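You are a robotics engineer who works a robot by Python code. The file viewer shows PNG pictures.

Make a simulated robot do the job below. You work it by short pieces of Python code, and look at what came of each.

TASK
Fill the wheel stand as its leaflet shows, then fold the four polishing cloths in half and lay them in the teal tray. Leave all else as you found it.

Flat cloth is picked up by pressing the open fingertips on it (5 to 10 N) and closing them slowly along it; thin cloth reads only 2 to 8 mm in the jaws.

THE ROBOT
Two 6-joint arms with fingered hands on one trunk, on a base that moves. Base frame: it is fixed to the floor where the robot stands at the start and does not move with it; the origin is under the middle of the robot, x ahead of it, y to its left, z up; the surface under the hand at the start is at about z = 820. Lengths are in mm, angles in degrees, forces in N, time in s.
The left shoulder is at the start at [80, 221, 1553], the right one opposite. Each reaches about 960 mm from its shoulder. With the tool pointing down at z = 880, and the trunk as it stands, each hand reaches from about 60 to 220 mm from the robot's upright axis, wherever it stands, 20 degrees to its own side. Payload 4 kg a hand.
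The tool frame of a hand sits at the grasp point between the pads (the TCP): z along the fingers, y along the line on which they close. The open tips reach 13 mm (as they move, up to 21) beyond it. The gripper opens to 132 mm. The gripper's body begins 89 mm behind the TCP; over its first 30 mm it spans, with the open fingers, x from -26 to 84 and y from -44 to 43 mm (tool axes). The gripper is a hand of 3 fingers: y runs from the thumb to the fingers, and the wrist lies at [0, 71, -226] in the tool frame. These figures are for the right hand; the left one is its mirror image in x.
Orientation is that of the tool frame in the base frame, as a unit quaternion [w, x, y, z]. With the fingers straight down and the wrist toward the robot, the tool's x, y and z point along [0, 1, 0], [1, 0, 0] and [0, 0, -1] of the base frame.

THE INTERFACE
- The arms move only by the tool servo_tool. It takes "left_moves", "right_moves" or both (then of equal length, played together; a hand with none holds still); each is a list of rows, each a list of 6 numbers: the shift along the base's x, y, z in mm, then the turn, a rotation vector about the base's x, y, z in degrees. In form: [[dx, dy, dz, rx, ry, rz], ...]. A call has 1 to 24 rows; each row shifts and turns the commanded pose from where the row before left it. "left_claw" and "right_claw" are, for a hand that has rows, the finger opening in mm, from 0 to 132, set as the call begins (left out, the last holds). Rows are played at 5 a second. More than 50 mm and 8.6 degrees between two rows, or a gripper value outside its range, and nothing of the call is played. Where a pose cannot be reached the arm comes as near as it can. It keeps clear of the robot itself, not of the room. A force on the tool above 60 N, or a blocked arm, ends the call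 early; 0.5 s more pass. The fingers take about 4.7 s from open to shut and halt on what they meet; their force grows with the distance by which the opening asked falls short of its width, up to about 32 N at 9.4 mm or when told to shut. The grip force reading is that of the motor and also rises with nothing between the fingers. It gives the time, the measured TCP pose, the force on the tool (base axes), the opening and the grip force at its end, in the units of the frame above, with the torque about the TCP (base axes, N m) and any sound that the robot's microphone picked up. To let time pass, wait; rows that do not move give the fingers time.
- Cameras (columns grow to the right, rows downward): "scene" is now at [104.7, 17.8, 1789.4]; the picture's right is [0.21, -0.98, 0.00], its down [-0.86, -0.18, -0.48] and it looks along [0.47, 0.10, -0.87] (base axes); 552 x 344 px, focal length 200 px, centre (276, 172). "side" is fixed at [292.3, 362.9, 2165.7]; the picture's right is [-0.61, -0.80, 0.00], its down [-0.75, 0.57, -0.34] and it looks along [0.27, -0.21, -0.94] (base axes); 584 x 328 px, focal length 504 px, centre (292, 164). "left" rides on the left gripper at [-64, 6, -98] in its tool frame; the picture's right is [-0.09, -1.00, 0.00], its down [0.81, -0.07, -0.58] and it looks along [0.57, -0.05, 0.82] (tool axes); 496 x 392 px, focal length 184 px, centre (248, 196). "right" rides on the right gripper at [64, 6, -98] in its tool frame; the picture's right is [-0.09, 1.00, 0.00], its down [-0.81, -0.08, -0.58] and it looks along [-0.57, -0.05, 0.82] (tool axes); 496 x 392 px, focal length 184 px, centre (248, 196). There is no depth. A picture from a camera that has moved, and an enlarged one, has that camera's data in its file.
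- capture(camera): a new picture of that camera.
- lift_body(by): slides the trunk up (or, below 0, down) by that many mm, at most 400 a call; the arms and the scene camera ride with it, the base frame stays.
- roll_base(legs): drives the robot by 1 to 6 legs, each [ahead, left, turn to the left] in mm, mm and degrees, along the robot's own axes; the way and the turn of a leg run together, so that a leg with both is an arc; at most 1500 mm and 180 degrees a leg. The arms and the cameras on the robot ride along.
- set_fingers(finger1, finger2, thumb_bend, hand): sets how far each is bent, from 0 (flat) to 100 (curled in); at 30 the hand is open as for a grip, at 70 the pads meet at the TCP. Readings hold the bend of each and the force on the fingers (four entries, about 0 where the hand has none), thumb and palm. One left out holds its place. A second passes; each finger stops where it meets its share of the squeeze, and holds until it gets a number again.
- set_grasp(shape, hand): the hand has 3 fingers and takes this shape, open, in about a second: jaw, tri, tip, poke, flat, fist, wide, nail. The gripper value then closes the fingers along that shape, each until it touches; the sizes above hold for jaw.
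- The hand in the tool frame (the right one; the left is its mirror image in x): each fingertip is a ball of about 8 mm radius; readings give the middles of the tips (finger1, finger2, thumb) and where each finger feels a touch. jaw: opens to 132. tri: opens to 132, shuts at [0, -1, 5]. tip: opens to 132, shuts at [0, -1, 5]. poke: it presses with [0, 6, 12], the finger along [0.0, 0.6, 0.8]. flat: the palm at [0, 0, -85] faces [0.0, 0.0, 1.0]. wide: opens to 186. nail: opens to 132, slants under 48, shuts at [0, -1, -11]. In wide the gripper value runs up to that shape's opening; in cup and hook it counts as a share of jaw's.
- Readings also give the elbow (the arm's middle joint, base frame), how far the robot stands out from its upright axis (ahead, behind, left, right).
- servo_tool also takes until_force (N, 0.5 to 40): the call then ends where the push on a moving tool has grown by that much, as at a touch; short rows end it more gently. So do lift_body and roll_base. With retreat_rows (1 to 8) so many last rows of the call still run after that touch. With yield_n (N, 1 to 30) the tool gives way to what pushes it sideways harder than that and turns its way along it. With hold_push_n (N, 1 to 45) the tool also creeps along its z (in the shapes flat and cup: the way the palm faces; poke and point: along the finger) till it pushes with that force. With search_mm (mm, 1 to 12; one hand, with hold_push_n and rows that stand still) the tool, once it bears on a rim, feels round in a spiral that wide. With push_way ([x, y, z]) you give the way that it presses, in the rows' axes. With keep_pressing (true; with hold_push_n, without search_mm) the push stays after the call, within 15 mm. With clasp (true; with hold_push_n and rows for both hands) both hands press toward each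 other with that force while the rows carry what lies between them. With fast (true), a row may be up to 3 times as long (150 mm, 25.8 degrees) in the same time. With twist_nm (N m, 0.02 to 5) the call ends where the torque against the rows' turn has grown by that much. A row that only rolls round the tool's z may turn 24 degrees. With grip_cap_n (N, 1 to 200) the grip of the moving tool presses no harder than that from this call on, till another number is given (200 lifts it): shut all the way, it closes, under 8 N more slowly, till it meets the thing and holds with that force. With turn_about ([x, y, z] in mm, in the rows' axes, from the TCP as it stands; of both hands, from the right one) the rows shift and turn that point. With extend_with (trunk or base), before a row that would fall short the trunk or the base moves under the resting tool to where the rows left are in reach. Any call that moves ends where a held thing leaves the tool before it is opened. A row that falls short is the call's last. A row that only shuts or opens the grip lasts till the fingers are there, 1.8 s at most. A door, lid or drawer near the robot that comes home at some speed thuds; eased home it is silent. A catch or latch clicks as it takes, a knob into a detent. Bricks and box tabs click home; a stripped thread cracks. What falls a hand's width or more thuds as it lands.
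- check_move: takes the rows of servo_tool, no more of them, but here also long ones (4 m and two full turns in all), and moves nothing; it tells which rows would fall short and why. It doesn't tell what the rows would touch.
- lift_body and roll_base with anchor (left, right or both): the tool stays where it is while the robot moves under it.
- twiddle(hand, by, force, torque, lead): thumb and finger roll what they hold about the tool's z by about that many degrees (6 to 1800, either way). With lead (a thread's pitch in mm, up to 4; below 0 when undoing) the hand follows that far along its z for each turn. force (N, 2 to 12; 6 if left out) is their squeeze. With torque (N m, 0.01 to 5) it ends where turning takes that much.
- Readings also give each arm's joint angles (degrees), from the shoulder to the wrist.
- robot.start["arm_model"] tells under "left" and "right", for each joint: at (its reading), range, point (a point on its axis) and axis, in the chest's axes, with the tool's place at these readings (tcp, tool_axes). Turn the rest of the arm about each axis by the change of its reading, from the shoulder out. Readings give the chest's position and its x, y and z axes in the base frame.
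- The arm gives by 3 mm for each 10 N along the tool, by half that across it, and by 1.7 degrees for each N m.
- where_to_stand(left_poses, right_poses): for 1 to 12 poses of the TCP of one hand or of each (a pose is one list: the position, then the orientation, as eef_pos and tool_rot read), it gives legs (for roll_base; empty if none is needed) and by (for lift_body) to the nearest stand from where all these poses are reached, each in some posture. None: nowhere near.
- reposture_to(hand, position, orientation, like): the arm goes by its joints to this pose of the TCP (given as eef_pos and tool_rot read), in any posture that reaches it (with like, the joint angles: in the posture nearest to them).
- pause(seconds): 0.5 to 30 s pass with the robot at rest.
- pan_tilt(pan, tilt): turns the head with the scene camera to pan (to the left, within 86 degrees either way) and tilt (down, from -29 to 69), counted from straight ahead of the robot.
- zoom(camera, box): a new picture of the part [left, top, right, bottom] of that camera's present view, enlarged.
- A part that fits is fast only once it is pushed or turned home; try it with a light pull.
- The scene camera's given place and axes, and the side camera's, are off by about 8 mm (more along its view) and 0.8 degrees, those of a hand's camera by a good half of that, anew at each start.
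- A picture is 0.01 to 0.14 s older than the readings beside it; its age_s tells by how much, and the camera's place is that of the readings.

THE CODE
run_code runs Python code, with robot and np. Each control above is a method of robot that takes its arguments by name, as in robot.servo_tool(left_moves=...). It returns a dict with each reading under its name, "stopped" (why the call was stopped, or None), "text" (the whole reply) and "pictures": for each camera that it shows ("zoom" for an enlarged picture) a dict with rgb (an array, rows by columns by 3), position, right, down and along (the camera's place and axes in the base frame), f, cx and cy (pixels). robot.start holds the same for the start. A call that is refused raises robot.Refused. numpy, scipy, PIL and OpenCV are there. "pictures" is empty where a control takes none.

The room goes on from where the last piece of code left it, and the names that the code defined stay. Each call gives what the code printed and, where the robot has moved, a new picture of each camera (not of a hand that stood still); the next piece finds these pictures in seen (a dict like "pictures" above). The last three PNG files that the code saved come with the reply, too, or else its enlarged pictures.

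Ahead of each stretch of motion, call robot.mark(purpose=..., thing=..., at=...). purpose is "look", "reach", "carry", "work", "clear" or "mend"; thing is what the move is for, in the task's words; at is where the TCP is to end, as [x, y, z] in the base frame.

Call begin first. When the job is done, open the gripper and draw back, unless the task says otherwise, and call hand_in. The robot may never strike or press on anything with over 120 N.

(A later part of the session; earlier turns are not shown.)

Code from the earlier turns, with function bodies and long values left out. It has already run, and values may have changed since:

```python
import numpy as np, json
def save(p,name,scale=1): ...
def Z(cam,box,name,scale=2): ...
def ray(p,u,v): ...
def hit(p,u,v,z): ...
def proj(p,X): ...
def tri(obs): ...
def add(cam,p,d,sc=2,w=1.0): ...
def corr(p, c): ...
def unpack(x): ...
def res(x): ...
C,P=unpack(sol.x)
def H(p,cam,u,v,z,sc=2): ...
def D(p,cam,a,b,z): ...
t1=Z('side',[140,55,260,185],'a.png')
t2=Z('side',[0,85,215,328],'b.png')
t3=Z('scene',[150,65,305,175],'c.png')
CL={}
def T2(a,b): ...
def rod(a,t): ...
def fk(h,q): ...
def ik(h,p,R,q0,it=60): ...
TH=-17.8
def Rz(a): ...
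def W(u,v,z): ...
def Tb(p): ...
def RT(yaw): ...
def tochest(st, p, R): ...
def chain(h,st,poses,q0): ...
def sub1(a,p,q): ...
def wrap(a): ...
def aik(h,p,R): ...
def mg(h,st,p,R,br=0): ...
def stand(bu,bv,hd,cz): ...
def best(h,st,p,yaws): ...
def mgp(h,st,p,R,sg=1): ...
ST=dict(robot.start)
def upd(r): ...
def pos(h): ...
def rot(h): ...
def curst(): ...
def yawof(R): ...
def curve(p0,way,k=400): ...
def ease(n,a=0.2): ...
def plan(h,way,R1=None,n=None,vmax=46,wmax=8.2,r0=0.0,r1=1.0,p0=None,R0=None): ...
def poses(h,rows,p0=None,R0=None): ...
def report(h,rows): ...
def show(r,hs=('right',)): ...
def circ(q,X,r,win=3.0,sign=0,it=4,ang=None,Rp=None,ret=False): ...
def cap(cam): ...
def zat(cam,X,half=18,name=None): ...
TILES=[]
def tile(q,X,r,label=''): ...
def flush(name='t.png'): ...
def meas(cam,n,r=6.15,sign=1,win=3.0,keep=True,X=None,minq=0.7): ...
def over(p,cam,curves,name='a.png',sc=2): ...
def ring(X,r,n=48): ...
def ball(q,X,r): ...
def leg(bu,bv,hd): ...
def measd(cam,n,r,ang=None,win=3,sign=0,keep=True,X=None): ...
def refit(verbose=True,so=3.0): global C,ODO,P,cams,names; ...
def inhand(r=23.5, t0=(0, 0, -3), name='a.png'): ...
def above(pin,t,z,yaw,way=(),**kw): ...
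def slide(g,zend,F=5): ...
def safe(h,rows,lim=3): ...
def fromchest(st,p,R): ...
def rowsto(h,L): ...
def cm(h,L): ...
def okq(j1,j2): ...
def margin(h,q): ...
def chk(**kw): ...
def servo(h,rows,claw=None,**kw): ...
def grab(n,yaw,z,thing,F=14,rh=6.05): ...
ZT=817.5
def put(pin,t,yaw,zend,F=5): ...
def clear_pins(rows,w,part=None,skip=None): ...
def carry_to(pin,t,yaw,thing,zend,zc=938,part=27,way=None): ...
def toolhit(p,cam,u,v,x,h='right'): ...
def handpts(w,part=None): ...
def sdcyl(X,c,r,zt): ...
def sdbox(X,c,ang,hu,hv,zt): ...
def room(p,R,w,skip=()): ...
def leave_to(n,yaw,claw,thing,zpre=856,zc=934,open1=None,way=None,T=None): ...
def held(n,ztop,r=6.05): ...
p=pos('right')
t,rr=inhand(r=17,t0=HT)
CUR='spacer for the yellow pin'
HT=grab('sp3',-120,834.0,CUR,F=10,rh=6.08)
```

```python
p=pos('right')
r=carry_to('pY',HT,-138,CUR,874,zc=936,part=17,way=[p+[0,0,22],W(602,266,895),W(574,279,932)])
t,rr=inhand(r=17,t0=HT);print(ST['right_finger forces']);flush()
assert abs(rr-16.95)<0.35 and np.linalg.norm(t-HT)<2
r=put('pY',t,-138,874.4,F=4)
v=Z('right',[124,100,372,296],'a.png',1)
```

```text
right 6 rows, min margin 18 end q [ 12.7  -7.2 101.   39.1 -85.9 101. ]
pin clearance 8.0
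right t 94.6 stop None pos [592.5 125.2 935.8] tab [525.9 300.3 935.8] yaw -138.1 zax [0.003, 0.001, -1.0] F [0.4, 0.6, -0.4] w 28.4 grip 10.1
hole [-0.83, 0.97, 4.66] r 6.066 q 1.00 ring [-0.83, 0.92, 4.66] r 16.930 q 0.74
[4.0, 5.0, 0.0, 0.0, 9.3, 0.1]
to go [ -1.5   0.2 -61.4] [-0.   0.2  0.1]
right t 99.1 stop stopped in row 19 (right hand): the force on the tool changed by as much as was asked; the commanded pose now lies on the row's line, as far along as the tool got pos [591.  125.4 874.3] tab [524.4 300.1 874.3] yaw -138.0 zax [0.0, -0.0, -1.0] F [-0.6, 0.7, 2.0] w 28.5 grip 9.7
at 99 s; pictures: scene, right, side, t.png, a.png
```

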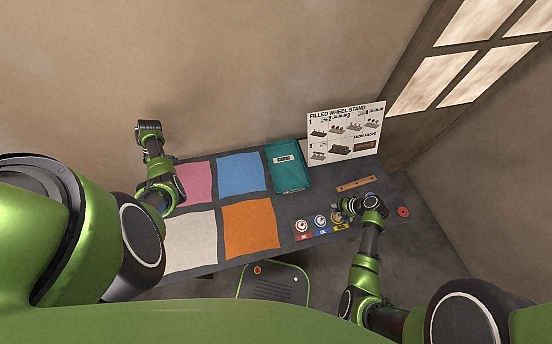

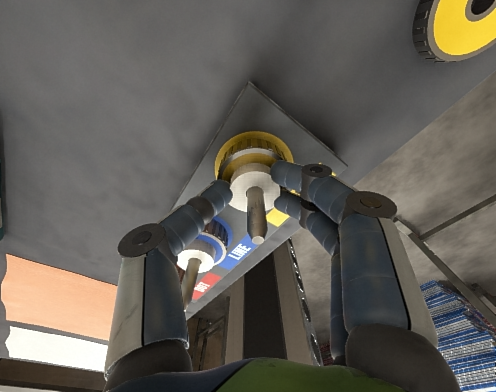

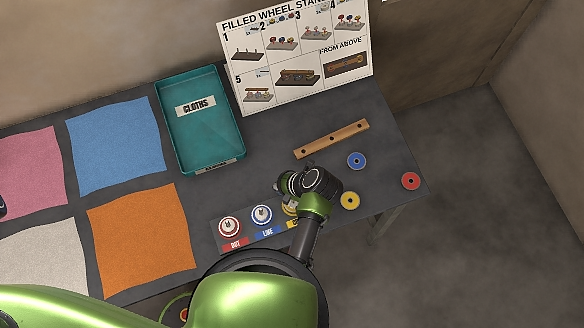

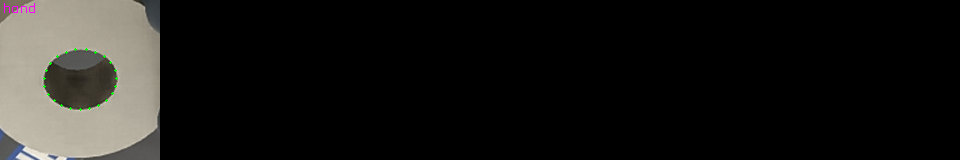

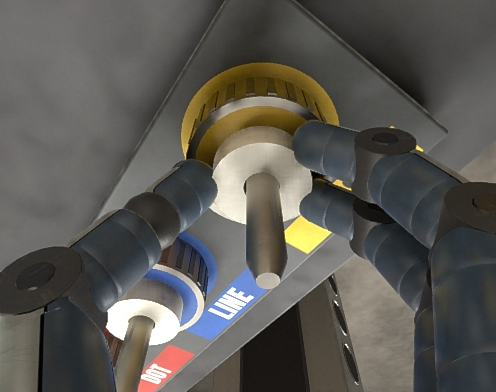

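```python
LOOSE=['Rn','Bn','Yn','bar'];TOP={'pR':869.5,'pB':869.5,'pY':869.5}
r=leave_to('Yn',-155,66,'thin yellow wheel',open1=46,way=[np.r_[pos('right')[:2],922],W(517,275,936),W(497,200,922),W(486,151,885)])
CUR='thin yellow wheel'
HT=grab('Yn',-155,833.3,CUR,F=12,rh=6.08);zg=pos('right')[2];TILES.clear();print(ST.get('right_touch'))
v=Z('right',[174,130,322,260],'a.png',1)
```

```text
right 10 rows, min margin 18 end q [ 33.4   5.1  74.   40.7 -76.9  88.7]
pin clearance 19.9
pin clearance 13.8
right t 100.6 stop None pos [590.7 125.4 873.8] tab [524.1 300.  873.8] yaw -138.0 zax [0.0, -0.0, -1.0] F [-0.8, 0.6, 0.4] w 46.7 grip 0.0
right t 103.2 stop None pos [505.4  -9.  856.3] tab [484.  145.9 856.3] yaw -155.0 zax [0.0, -0.003, -1.0] F [0.6, -0.1, 0.7] w 66.0 grip 0.0
right Yn [505.8  -9.  829.6] r 6.07 q 1.00 
right t 104.2 stop None pos [506.4  -8.6 834.6] tab [484.8 146.6 834.6] yaw -155.0 zax [-0.004, -0.002, -1.0] F [-0.4, -0.1, 3.5] w 66.2 grip 0.1
right t 106.2 stop None pos [506.3  -8.9 834.4] tab [484.8 146.3 834.4] yaw -154.9 zax [-0.005, -0.003, -1.0] F [-0.2, -0.3, 3.6] w 46.8 grip 11.8
[8.7, 6.5, 0.1, 0.1, 11.4, 0.1] [[12.4, 32.3, 5.1], [-12.3, 32.0, 4.7], [0.1, -31.0, 4.5]]
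right Yn [504.9  -9.3 829.6] r 6.09 q 1.00 
in tool [0.19, 1.44, 4.79] tips circle [0.4 1.8]
[[10.1, 27.5, 7.2], [-10.3, 28.5, 8.7], [0.7, -24.9, 4.1]]
at 106 s; pictures: scene, right, side, a.png
```

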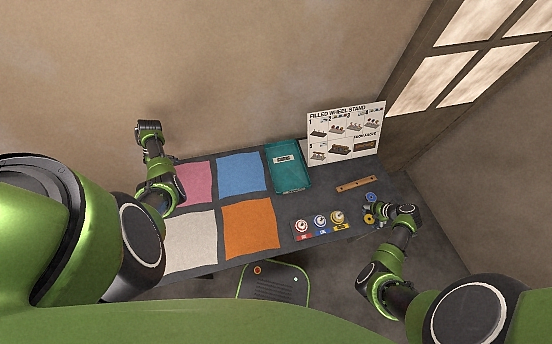

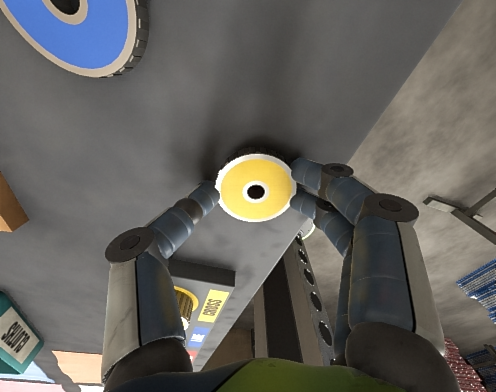

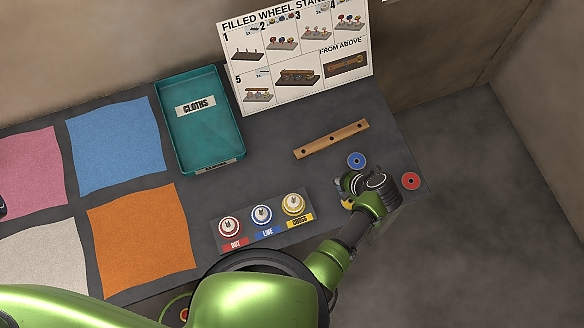

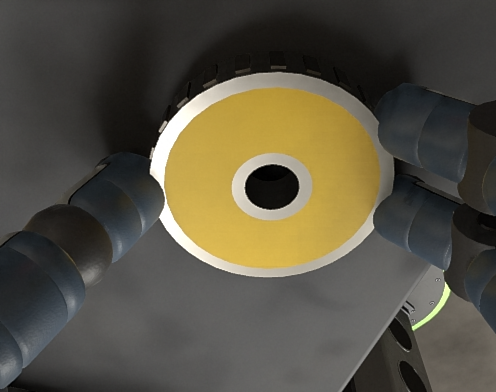

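```python
def liftcheck(HT,pin,zend,r=23.9):
    robot.mark(purpose='carry',thing=CUR,at=[*P[pin][:2].tolist(),zend])
    servo('right',[[0,0,4,0,0,0],[0,0,7,0,0,0],[0,0,9,0,0,0]]);print(ST['right_finger forces'],ST.get('right_touch'))
    cap('right');t,rr=inhand(r=r,t0=HT);assert abs(rr-r)<0.35 and np.linalg.norm(t-HT)<2;return t
t=liftcheck(HT,'pY',886.5)
r=carry_to('pY',t,-155,CUR,886.5,zc=936,part=27,way=[W(488,160,880),W(508,245,935)])
t,rr=inhand(r=23.9,t0=t);print(ST['right_finger forces']);flush()
```

```text
right t 107.3 stop None pos [506.4  -9.  852.8] tab [484.9 146.2 852.8] yaw -154.9 zax [-0.001, -0.002, -1.0] F [-0.1, 0.2, -2.1] w 46.6 grip 12.0
[6.2, 5.3, 0.1, 0.0, 11.3, 0.0] [[9.3, 27.2, 4.8], [-8.1, 25.8, 5.5], [0.7, -24.9, 4.3]]
hole [0.36, 1.52, 4.79] r 6.072 q 1.00 ring [0.17, 1.41, 4.79] r 24.016 q 0.93
right 7 rows, min margin 15 end q [ 11.5 -10.4 103.9  35.4 -74.6 115.6]
pin clearance 8.0
right t 109.3 stop None pos [591.5 126.6 936.3] tab [524.5 301.4 936.3] yaw -154.9 zax [-0.003, -0.0, -1.0] F [-0.1, -0.5, -1.8] w 46.5 grip 12.2
hole [0.27, 1.48, 4.79] r 6.088 q 1.00 ring [0.1, 1.39, 4.79] r 24.050 q 0.94
[6.2, 5.3, 0.0, 0.0, 11.4, 0.0]
at 109 s; pictures: scene, right, side, t.png
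```

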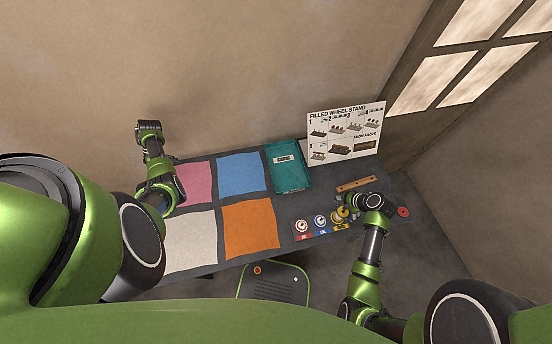

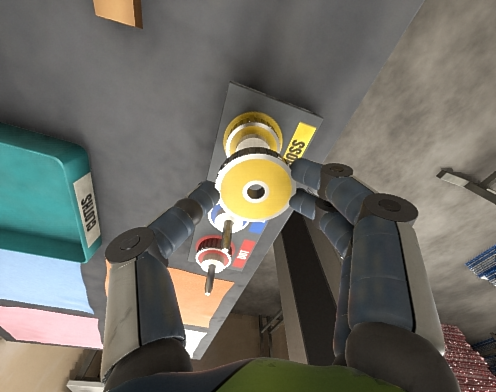

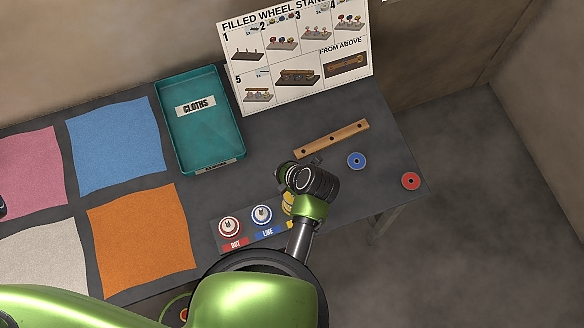

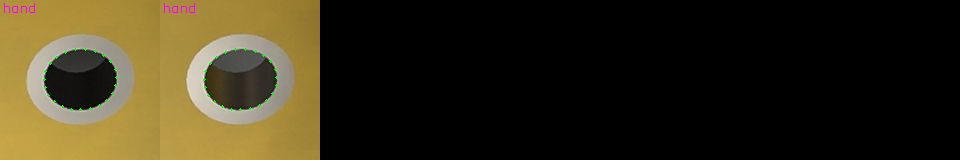

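```python
r=put('pY',t,-155,886.5,F=4)
v=Z('right',[124,100,372,296],'a.png',1)
assert abs(pos('right')[2]-886.5)<1.5
LOOSE=['Rn','Bn','bar'];TOP['pY']=881.5
print([(y,round(mgp('right',curst(),[*P['Rn'][:2],833],RT(y)))) for y in (-195,-200,-205,-210,-215)])
r=leave_to('Rn',-207,66,'thin red wheel',open1=66,way=[np.r_[pos('right')[:2],922],W(520,275,937),W(497,100,920),W(482,-30,882)])
meas('right','Rn',r=6.08);TILES.clear()
```

```text
to go [ -0.3  -0.4 -49.8] [ 0.  -0.2 -0.1]
right t 113.1 stop stopped in row 16 (right hand): the force on the tool changed by as much as was asked; the commanded pose now lies on the row's line, as far along as the tool got pos [590.9 125.9 886.2] tab [524.1 300.5 886.2] yaw -155.0 zax [-0.003, 0.005, -1.0] F [-0.6, 0.6, -0.2] w 47.0 grip 11.9
[(-195, 25), (-200, 29), (-205, 32), (-210, 34), (-215, 36)]
right 15 rows, min margin 15 end q [ 41.   25.4  45.2  35.3 -43.  121.5]
pin clearance 27.0
pin clearance 27.0
right t 114.3 stop None pos [591.3 126.4 885.9] tab [524.4 301.1 885.9] yaw -155.0 zax [-0.0, 0.006, -1.0] F [-0.5, 0.4, 0.3] w 65.0 grip 0.2
right t 117.9 stop None pos [ 446.7 -181.9  855.6] tab [480.9 -36.6 855.6] yaw 152.9 zax [0.0, 0.0, -1.0] F [0.4, 0.8, 0.8] w 65.3 grip 0.0
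right Rn [ 446.5 -182.3  829.6] r 6.08 q 1.00
at 118 s; pictures: scene, right, side, a.png
```

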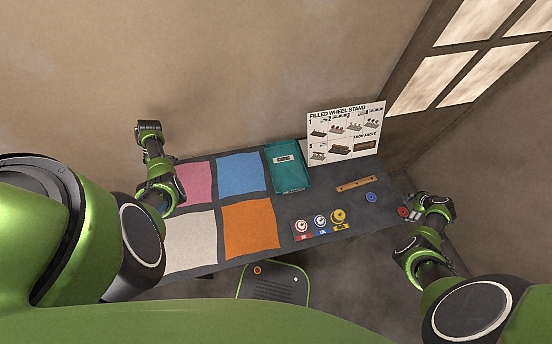

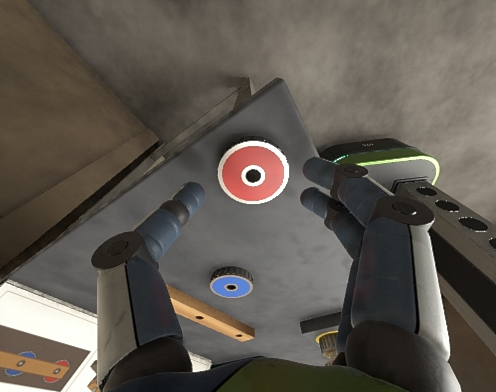

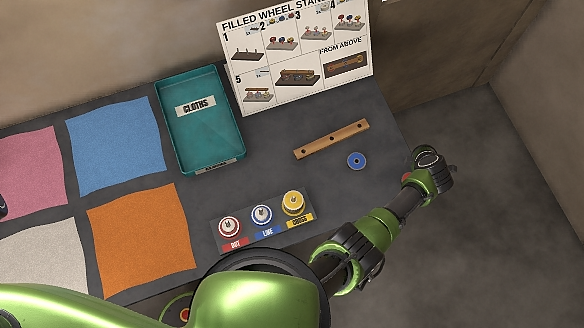

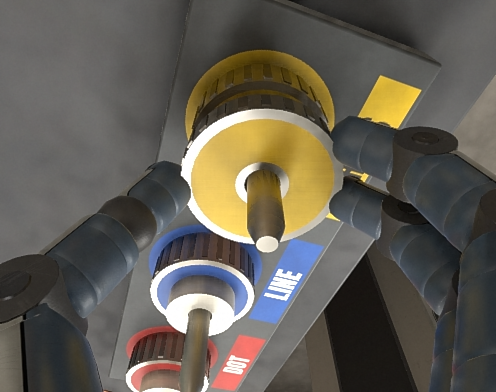

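```python
CUR='thin red wheel'
HT=grab('Rn',-207,833.3,CUR,F=12,rh=6.08);zg=pos('right')[2];TILES.clear();print(ST.get('right_touch'))
t=liftcheck(HT,'pR',886.5)
r=carry_to('pR',t,-140,CUR,886.5,zc=936,part=27,way=[W(492,-10,875),W(545,220,935),W(545,400,938)])
t,rr=inhand(r=23.9,t0=t);print(ST['right_finger forces']);flush()
```

```text
right Rn [ 446.5 -182.3  829.6] r 6.09 q 1.00 
right t 118.9 stop None pos [ 446.9 -182.7  834.3] tab [481.4 -37.3 834.3] yaw 152.9 zax [0.0, 0.0, -1.0] F [0.5, 0.1, 4.2] w 65.5 grip 0.0
right t 121.4 stop None pos [ 446.1 -182.5  834.1] tab [480.5 -37.4 834.1] yaw 153.0 zax [-0.003, 0.003, -1.0] F [-0.9, 1.5, 4.7] w 48.2 grip 12.4
[7.2, 6.8, 0.1, 0.1, 9.5, 0.1] [[12.0, 31.6, 5.4], [-11.4, 31.2, 4.6], [-0.3, -32.3, 2.0]]
right Rn [ 446.2 -181.8  829.6] r 6.08 q 1.00 
in tool [-0.61, 0.38, 4.5] tips circle [0.8 0.6]
[[11.6, 26.8, 8.1], [-10.4, 27.6, 8.4], [1.3, -25.5, 2.8]]
right t 123.3 stop None pos [ 447.1 -181.5  853.6] tab [481.2 -36.1 853.6] yaw 153.0 zax [0.001, -0.002, -1.0] F [0.2, 0.3, -2.2] w 47.7 grip 12.5
[6.0, 5.3, 0.1, 0.0, 11.1, 0.1] [[9.3, 24.6, 5.1], [-10.4, 25.4, 5.2], [0.7, -25.9, 3.1]]
hole [-0.36, 0.09, 4.5] r 6.056 q 1.00 ring [-0.55, 0.05, 4.5] r 23.983 q 0.90
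right 18 rows, min margin 15 end q [-20.8 -18.5 110.7  29.3 -64.2 130.4]
pin clearance 8.6
right t 128.1 stop None pos [642.1 301.7 936.4] tab [519.1 483.5 936.4] yaw -140.0 zax [0.002, 0.003, -1.0] F [-0.2, 0.4, -2.1] w 47.6 grip 12.5
hole [0.22, 0.75, 4.5] r 6.111 q 1.00 ring [0.05, 0.7, 4.5] r 24.031 q 0.89
[5.8, 5.3, 0.1, 0.0, 11.0, 0.0]
at 128 s; pictures: scene, right, side, t.png
```

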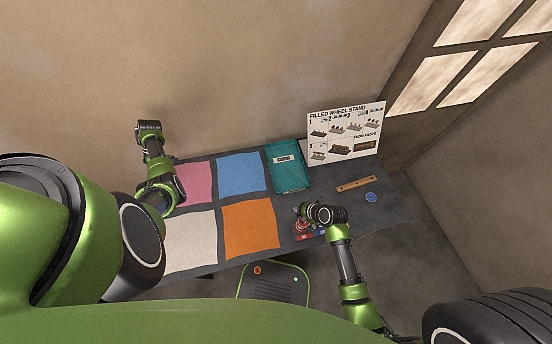

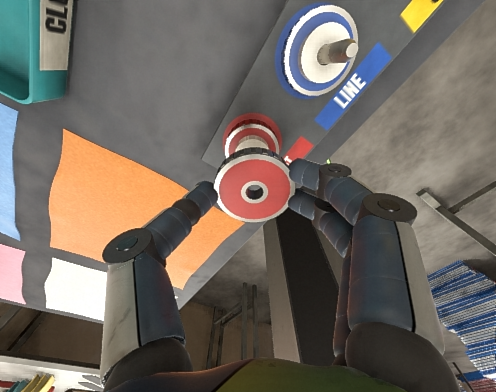

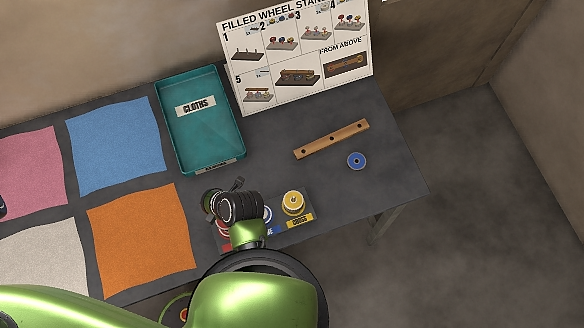

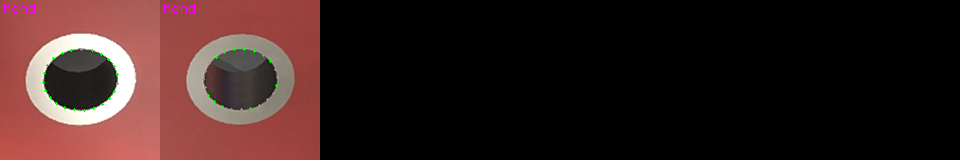

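```python
r=put('pR',t,-140,886.3,F=4)
v=Z('right',[124,100,372,296],'a.png',1)
assert abs(pos('right')[2]-886.3)<1.5
LOOSE=['Bn','bar'];TOP['pR']=881.5
r=leave_to('Bn',-170,66,'thin blue wheel',open1=66,way=[np.r_[pos('right')[:2],922],W(526,462,937),W(565,260,934),W(586,95,884)])
meas('right','Bn',r=6.08);meas('right','h2',r=6.45);meas('right','h3',r=6.45);TILES.clear()
```

```text
to go [  0.1   1.2 -50.1] [-0.2  0.1  0. ]
right t 132.0 stop stopped in row 17 (right hand): the force on the tool changed by as much as was asked; the commanded pose now lies on the row's line, as far along as the tool got pos [642.4 302.7 886.1] tab [519.1 484.6 886.1] yaw -140.0 zax [-0.005, -0.004, -1.0] F [-0.7, 0.2, 0.2] w 47.6 grip 12.2
right 18 rows, min margin 13 end q [ 26.5  22.4  49.9  41.2 -57.8 101.2]
pin clearance 12.0
pin clearance 12.0
right t 133.3 stop None pos [642.3 302.7 886.5] tab [519.  484.6 886.5] yaw -140.0 zax [-0.002, -0.003, -1.0] F [-0.5, 0.2, 0.9] w 65.0 grip 0.1
right t 137.4 stop None pos [584.5 -98.1 855.6] tab [586.5  85.3 855.6] yaw 190.1 zax [0.004, 0.001, -1.0] F [0.4, 0.2, -0.5] w 65.3 grip 0.1
right Bn [585.2 -99.1 829.6] r 6.06 q 1.00 
right h2 [682.3 -85.9 831.5] r 6.39 q 0.75 
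right h3 [ 664.8 -175.9  831.5] r 6.40 q 1.00
at 137 s; pictures: scene, right, side, a.png
```

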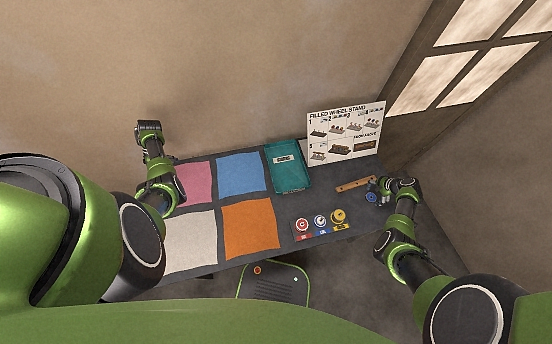

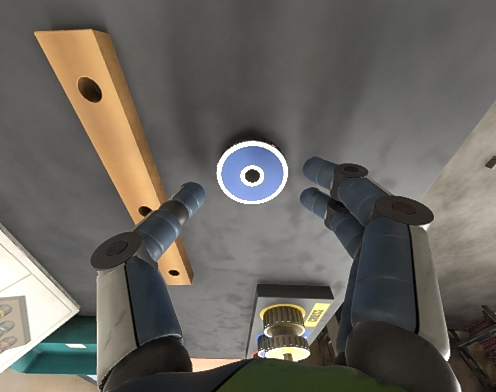

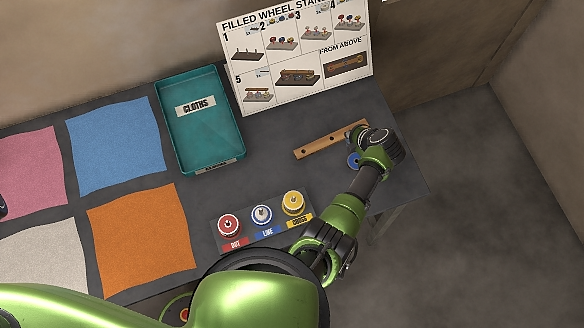

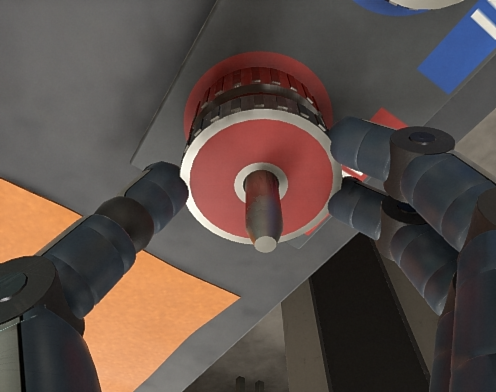

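```python
CUR='thin blue wheel'
HT=grab('Bn',-170,833.3,CUR,F=12,rh=6.08);zg=pos('right')[2];TILES.clear();print(ST.get('right_touch'))
p=pos('right')
r=carry_to('pB',HT,-160,CUR,886.3,zc=936,part=27,way=[p+[0,0,20],W(582,110,878),W(560,250,934),W(540,335,938)])
t,rr=inhand(r=23.9,t0=HT);print(ST['right_finger forces']);flush()
assert abs(rr-23.95)<0.35 and np.linalg.norm(t-HT)<2
r=put('pB',t,-160,886.3,F=4)
v=Z('right',[124,100,372,296],'a.png',1)
```

```text
right Bn [585.2 -99.1 829.6] r 6.05 q 1.00 
right t 138.4 stop None pos [585.7 -99.8 834.6] tab [588.2  84.  834.6] yaw 190.1 zax [0.003, -0.003, -1.0] F [0.5, -1.2, 1.8] w 65.2 grip 0.1
right t 140.0 stop None pos [585.8 -99.3 834.1] tab [588.1  84.5 834.1] yaw 190.1 zax [0.0, 0.003, -1.0] F [-0.5, 0.6, 4.1] w 47.9 grip 12.0
[3.2, 10.4, 0.0, 0.1, 10.2, 0.0] [[11.9, 32.3, 4.0], [-12.3, 32.6, 4.5], [0.2, -30.1, 2.2]]
right Bn [583.9 -98.1 829.6] r 6.09 q 1.00 
in tool [-0.95, 2.03, 4.5] tips circle [-0.6  2.3]
[[8.2, 26.0, 4.2], [-10.3, 30.1, 9.1], [-0.4, -24.0, 2.9]]
right 12 rows, min margin 11 end q [ -5.2 -17.7 110.1  27.  -62.3 134.9]
pin clearance 8.8
right t 143.0 stop None pos [617.5 213.2 935.4] tab [522.8 391.8 935.4] yaw -160.3 zax [0.002, -0.007, -1.0] F [-0.5, -0.9, -1.2] w 47.4 grip 11.8
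hole [-0.66, 1.99, 4.5] r 6.047 q 1.00 ring [-0.74, 1.91, 4.5] r 23.784 q 0.92
[3.2, 7.4, 0.0, 0.0, 10.6, 0.0]
to go [  0.2   0.3 -49.1] [0.4 0.1 0.3]
right t 146.9 stop stopped in row 16 (right hand): the force on the tool changed by as much as was asked; the commanded pose now lies on the row's line, as far along as the tool got pos [618.  213.4 886.4] tab [523.2 392.1 886.4] yaw -160.3 zax [0.001, 0.001, -1.0] F [0.7, 0.4, -0.6] w 47.4 grip 11.8
at 147 s; pictures: scene, right, side, t.png, a.png
```

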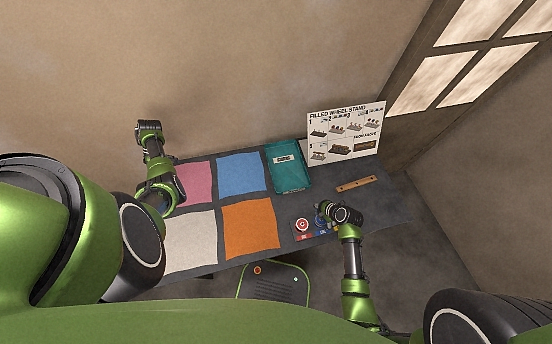

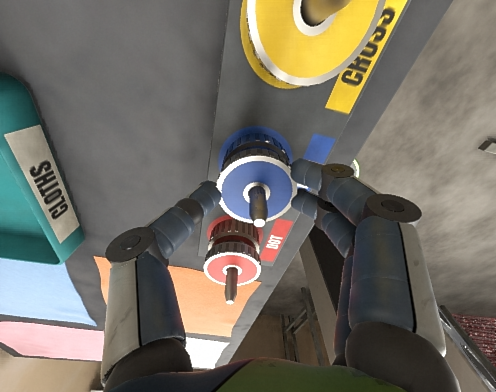

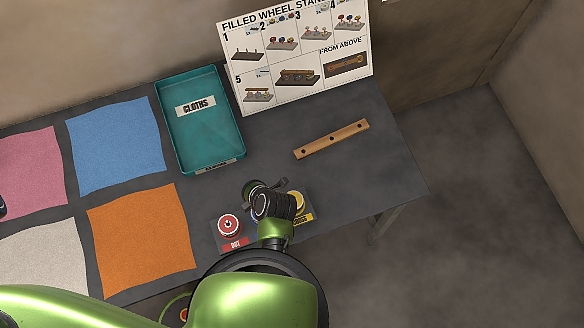

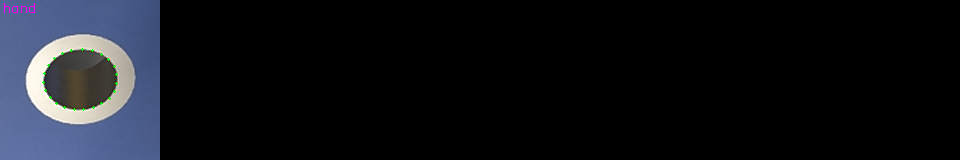

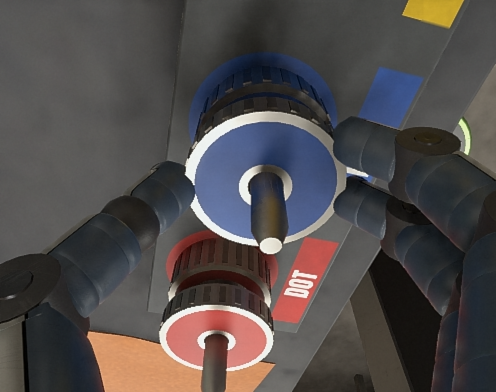

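```python
refit(False,so=0.05)
angS=np.degrees(np.arctan2(*(P['pR']-P['pY'])[1::-1]))-90-TH;angB=np.degrees(np.arctan2(*(P['h1']-P['h3'])[1::-1]))-90-TH
print(angS,angB,[P[n] for n in ('h1','h2','h3','pR','pB','pY')])
TOP['pB']=881.5
print([round(mgp('right',curst(),[*P['h2'][:2],z],RT(-180+angB))) for z in (833,860,900)],[round(mgp('right',curst(),[*P['pB'][:2],z],RT(-180+angS))) for z in (895,915,936)])
r=leave_to('h2',-180+angB,46,'wooden bar',open1=66,way=[np.r_[pos('right')[:2],922],W(535,372,937),W(600,265,930),W(672,135,884)])
for n in ('h1','h2','h3'): meas('right',n,r=6.42)
flush()
```

```text
cost 50.0 odo [0.0, 0.0, -0.0] {'right': [-3.83, -3.46, -2.18, 0.06, 0.09, -0.11], 'scene': [-5.02, -2.09, 0.6, -0.31, 1.04, -0.17], 'side': [1.61, -0.19, -9.03, 0.74, 0.12, -0.07]}
view shifts [('ri', [0.4, -0.1, 0.4]), ('ri', [-0.1, 0.0, -0.0]), ('ri', [0.1, 0.1, 0.1]), ('ri', [0.1, 0.3, 0.1]), ('ri', [0.1, 0.2, 0.1]), ('ri', [0.1, 0.5, 0.1])]
1.4519594361691652 6.781825112737497 [array([700.4,   5.5, 831.1]), array([682.8, -85. , 831. ]), array([ 665.2, -175.4,  831.1]), array([641.5, 302.4, 910.4]), array([615.6, 214.1, 910.4]), array([589.7, 125.7, 910.4])]
[18, 37, 51] [14, 13, 12]
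right 15 rows, min margin 13 end q [ 15.8  30.1  37.2  40.8 -45.4 109.6]
pin clearance 14.3
pin clearance 11.7
right t 149.1 stop None pos [617.  214.1 903.5] tab [522.  392.5 903.5] yaw -160.3 zax [0.004, 0.001, -1.0] F [0.3, 0.1, 0.3] w 66.1 grip 0.0
right t 152.6 stop None pos [682.6 -84.6 855. ] tab [675.8 128.1 855. ] yaw 187.2 zax [-0.004, -0.001, -1.0] F [0.4, -0.3, 0.9] w 45.6 grip 0.0
right h1 [700.3   5.8 831.1] r 6.55 q 0.97 
right h2 [682.8 -84.7 831. ] r 6.61 q 0.99 
right h3 [ 665.2 -175.6  831.1] r 6.43 q 0.74
at 153 s; pictures: scene, right, side, t.png
```

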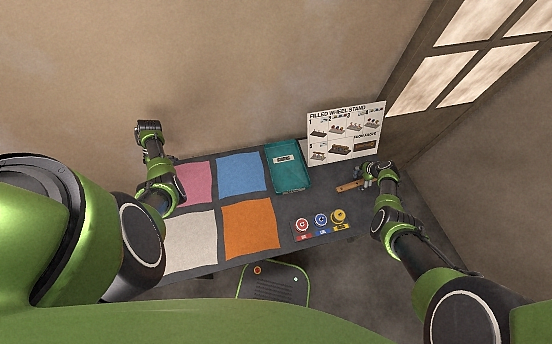

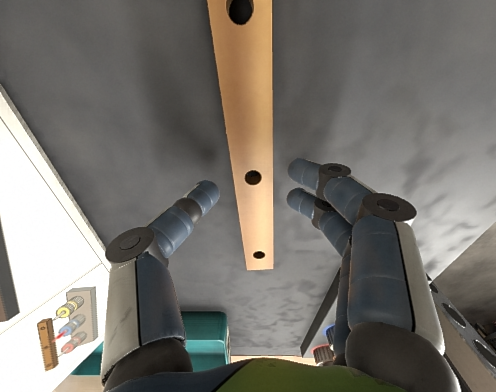

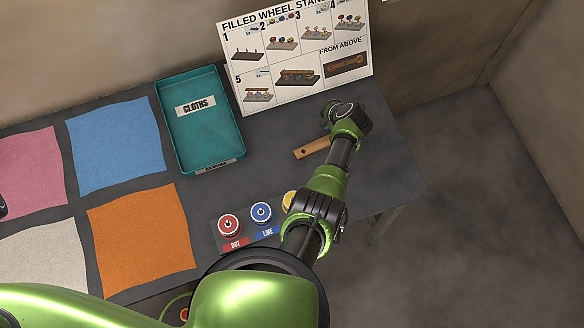

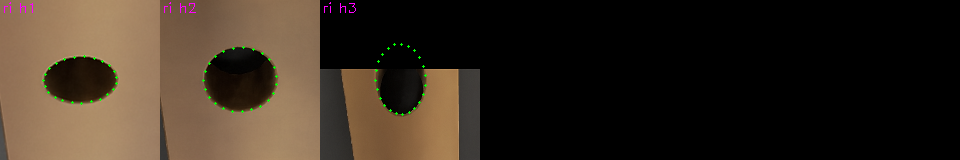

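```python
CUR='wooden bar'
HT=grab('h2',-180+angB,834.2,CUR,F=14,rh=6.55);zg=pos('right')[2];print(ST.get('right_touch'))
def barpose(t2,t1):
    cap('right');p,R=pos('right'),rot('right');o=[]
    for t in (t2,t1):
        X=p+R@t;z=zat('right',X,half=14);q=corr(z,C['right']);Y,rr,ql=circ(q,X,6.55,3.5,1,Rp=R);tile(q,Y,rr,'bar')
        o.append(R.T@(Y-p));print(np.round(o[-1],2).tolist(),'r %.2f q %.2f'%(rr,ql))
    d=o[0]-o[1];print('pitch %.2f angle in tool %.2f'%(np.linalg.norm(d),np.degrees(np.arctan2(d[1],d[0]))));return o
ft=np.array(ST['right_fingertips']);sl=(ft[0,1]-ft[1,1])/(ft[0,0]-ft[1,0]);print('slope',sl)
v=Z('right',[174,130,322,300],'a.png',2)
b2,b1=barpose(HT,HT+[-92,-92*sl*0.5,0]);flush()
```

```text
right h2 [682.8 -84.7 831. ] r 6.61 q 0.99 
right t 153.6 stop None pos [683.3 -84.5 835. ] tab [676.4 128.4 835. ] yaw 186.6 zax [0.006, 0.002, -1.0] F [0.1, 0.3, 2.8] w 45.7 grip 0.1
right t 155.4 stop None pos [683.2 -84.8 834.6] tab [676.4 128.1 834.6] yaw 186.7 zax [0.003, 0.003, -1.0] F [-0.9, 1.0, 2.9] w 27.1 grip 13.7
[6.0, 7.5, 0.0, 0.0, 11.6, 0.1] [[12.2, 20.7, 5.0], [-12.0, 20.9, 4.5], [0.1, -20.9, 2.6]]
right h2 [683.8 -84.9 831. ] r 6.62 q 1.00 
in tool [0.0, -0.63, 3.55] tips circle [-0.1  1.7]
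[[11.4, 14.9, 5.2], [-11.6, 15.7, 7.9], [0.1, -14.9, 3.1]]
slope -0.008264462809917326
[-0.0, -0.63, 3.55] r 6.63 q 1.00
[-91.92, -0.07, 3.55] r 6.55 q 0.97
pitch 91.91 angle in tool -0.35
at 155 s; pictures: scene, right, side, a.png, t.png
```

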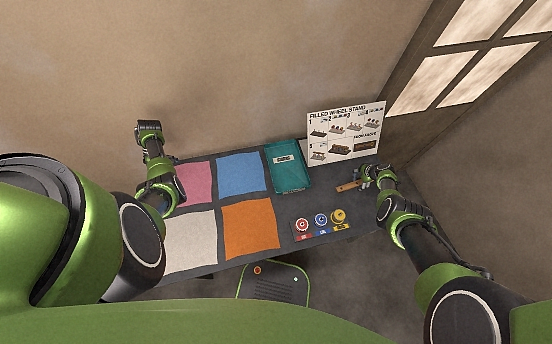

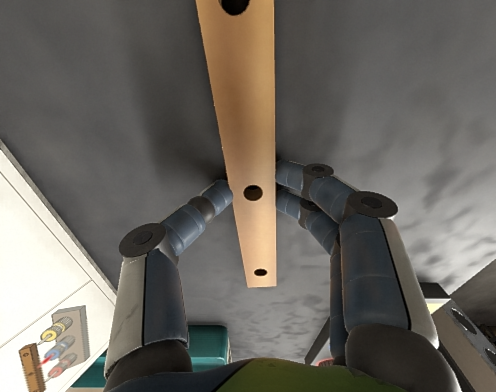

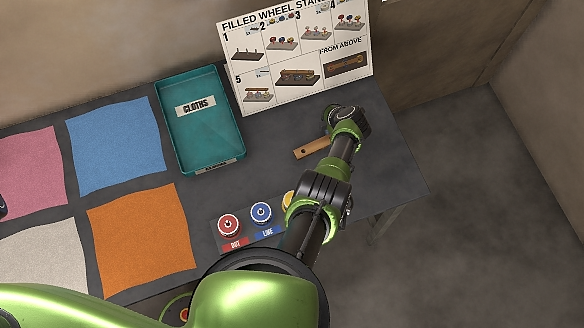

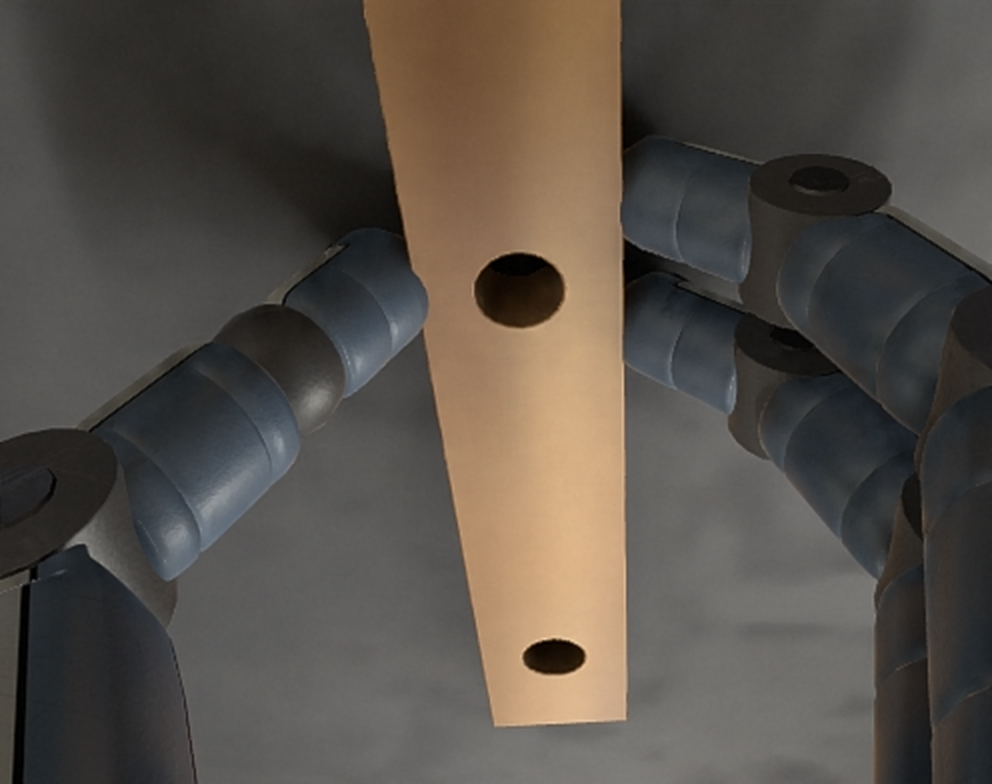

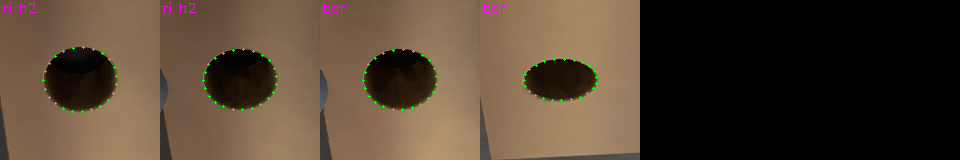

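```python
def baryaw(b2,b1):
    d=b2-b1;return -180+angS+np.degrees(np.arctan2(d[1],d[0]))
y=baryaw(b2,b1);print(y);v=RT(y)@(b1-b2);print('bar dir',v/np.linalg.norm(v)*92,P['pR']-P['pB'])
p=pos('right')
r=carry_to('pB',b2,y,CUR,898.5,zc=938,part=15,way=[p+[0,0,20],W(668,140,885),W(612,265,938),W(552,365,941)])
print(ST['right_finger forces'])
b2,b1=barpose(b2,b1);flush()
v=Z('right',[174,130,322,300],'a.png',2)
```

```text
-178.89325712320786
bar dir [25.9 88.3 -0. ] [25.9 88.3  0. ]
right 12 rows, min margin 11 end q [ -9.6 -19.8 112.   12.3 -54.1 160.6]
pin clearance 10.7
right t 158.4 stop None pos [614.6 215.8 938.4] tab [519.2 393.3 938.4] yaw 181.2 zax [-0.002, -0.001, -1.0] F [0.0, 0.1, -0.6] w 27.0 grip 13.8
[6.3, 6.1, 0.0, 0.1, 12.5, 0.0]
[-0.0, -0.63, 3.55] r 6.63 q 1.00
[-92.05, -0.21, 3.55] r 6.49 q 0.94
pitch 92.05 angle in tool -0.26
at 158 s; pictures: scene, right, side, t.png, a.png
```

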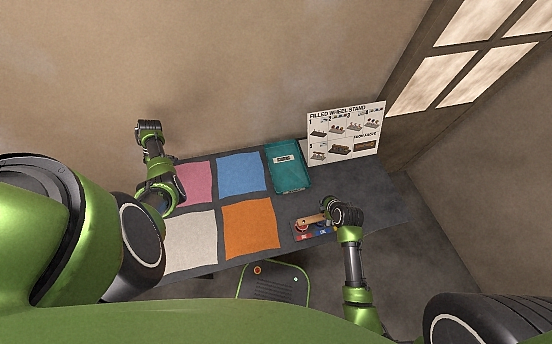

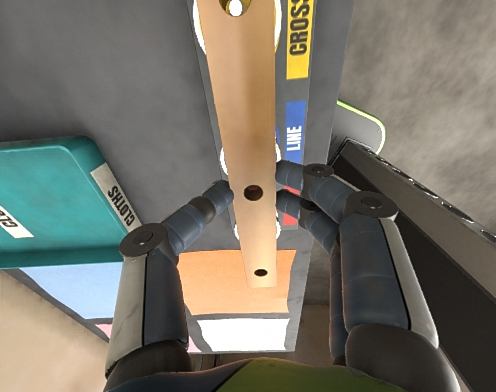

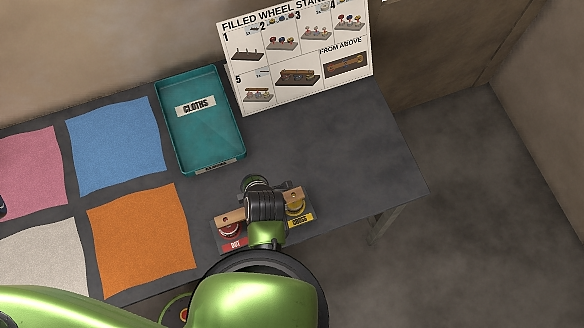

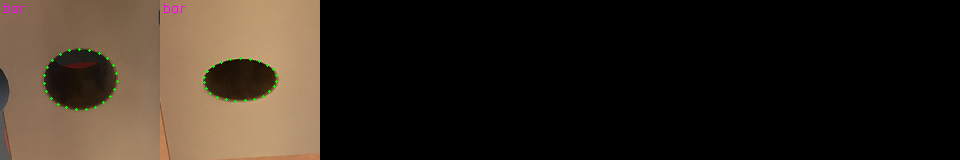

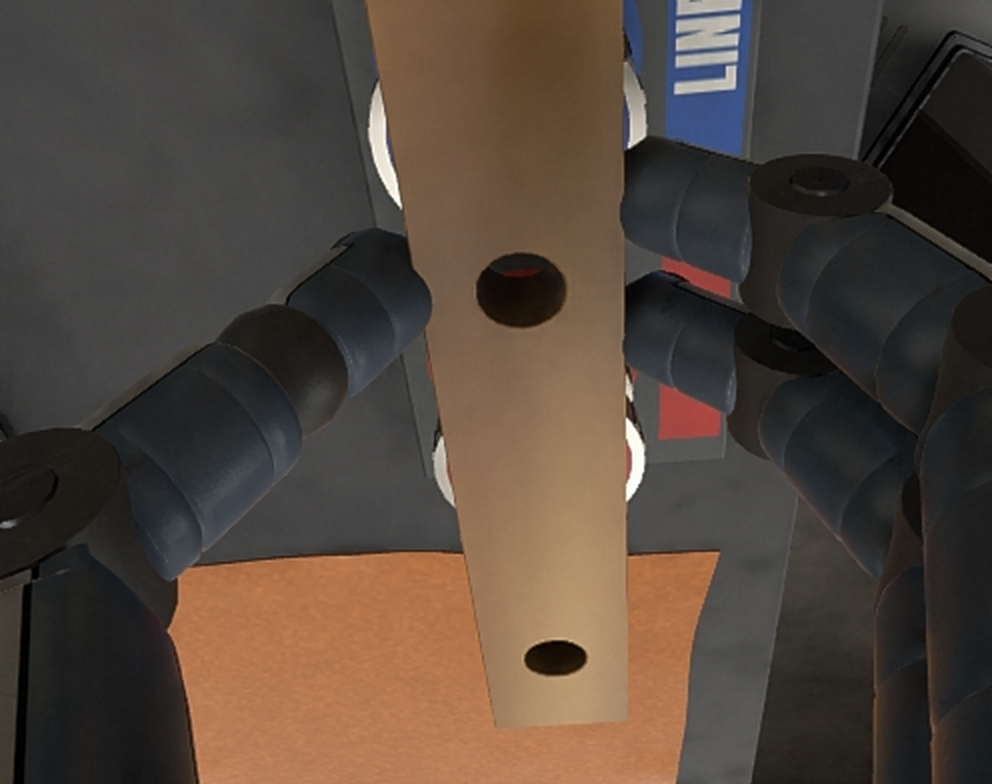

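```python
r=put('pB',b2,baryaw(b2,b1),898.6,F=4)
v=Z('right',[124,0,372,320],'a.png',2)
```

```text
to go [  0.4  -1.6 -39.8] [ 0.1 -0.1 -0. ]
right t 161.8 stop stopped in row 14 (right hand): the force on the tool changed by as much as was asked; the commanded pose now lies on the row's line, as far along as the tool got pos [615.3 213.5 898.8] tab [520.6 391.4 898.8] yaw 181.2 zax [0.001, -0.004, -1.0] F [-0.3, 0.9, -0.9] w 27.0 grip 13.7
at 162 s; pictures: scene, right, side, a.png
```

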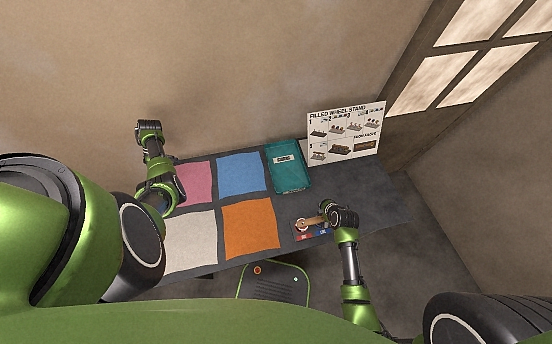

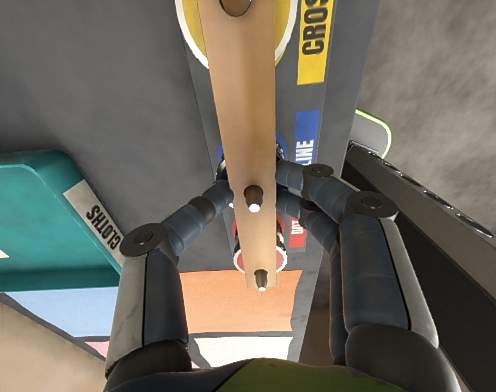

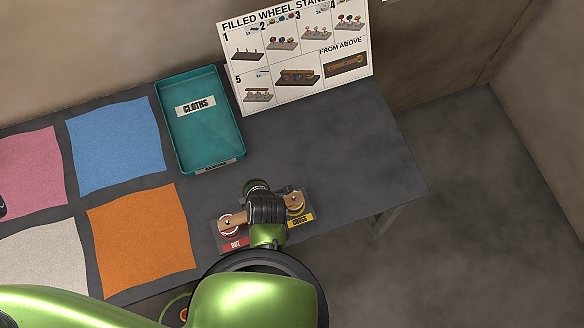

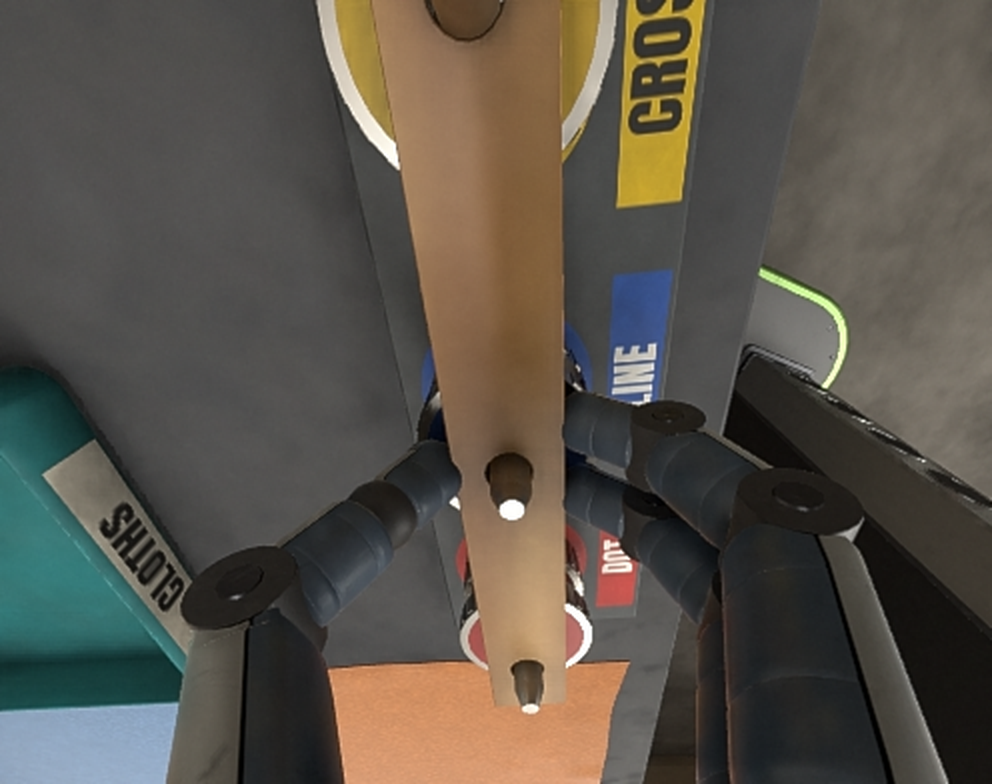

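```python
C['left']=np.zeros(6)
pl=cap('left');save(pl,'a.png',2)
cap('scene');w1=Z('scene',[255,130,335,200],'b.png')
cap('side');w2=Z('side',[140,55,260,185],'c.png')
for nm,pts in dict(pink=[(416,81),(592,154),(449,294),(266,210)],blue=[(621,164),(809,243),(681,398),(480,303)],white=[(246,236),(429,324),(257,493)],orange=[(459,334),(662,431),(503,618),(290,507)]).items():
    CL[nm]=np.array([Tb(H(t3,'scene',*q,ZT+1)) for q in pts]); print(nm,CL[nm][:,:2].ravel())
for nm,pts in dict(blue=[(175,96),(398,30),(451,231),(217,303)],orange=[(233,340),(470,264),(531,493),(282,580)],white=[(199,355),(246,597)],pink=[(144,109),(184,320)]).items():
    print('side',nm,np.array([Tb(H(t2,'side',*q,ZT+1)) for q in pts])[:,:2].ravel())
print('table back',Tb(H(t3,'scene',415,57,ZT)),Tb(H(t1,'side',0,243,ZT)),Tb(H(t1,'side',350,135,ZT)))
```

```text
pink [ 992.5 1139.1  994.6  888.5  741.1  891.4  739.1 1140.8]
blue [997.8 850.9 998.4 604.7 746.1 604.4 747.4 855.7]
white [ 698.1 1131.7  697.3  882.6  445.6  885.9]
orange [701.9 847.5 701.6 597.3 451.2 601.1 448.8 848.1]
side blue [997.6 851.9 996.2 601.3 743.6 605.3 746.9 854.2]
side orange [702.1 846.4 701.1 595.7 449.8 599.6 449.2 849. ]
side white [697.9 882.3 445.1 884.9]
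side pink [993.2 886.7 740.  889.9]
table back [1027.3 1169.3  817.5] [1036.6  786.5  817.5] [1039.   571.8  817.5]
at 162 s; pictures: a.png, b.png, c.png
```

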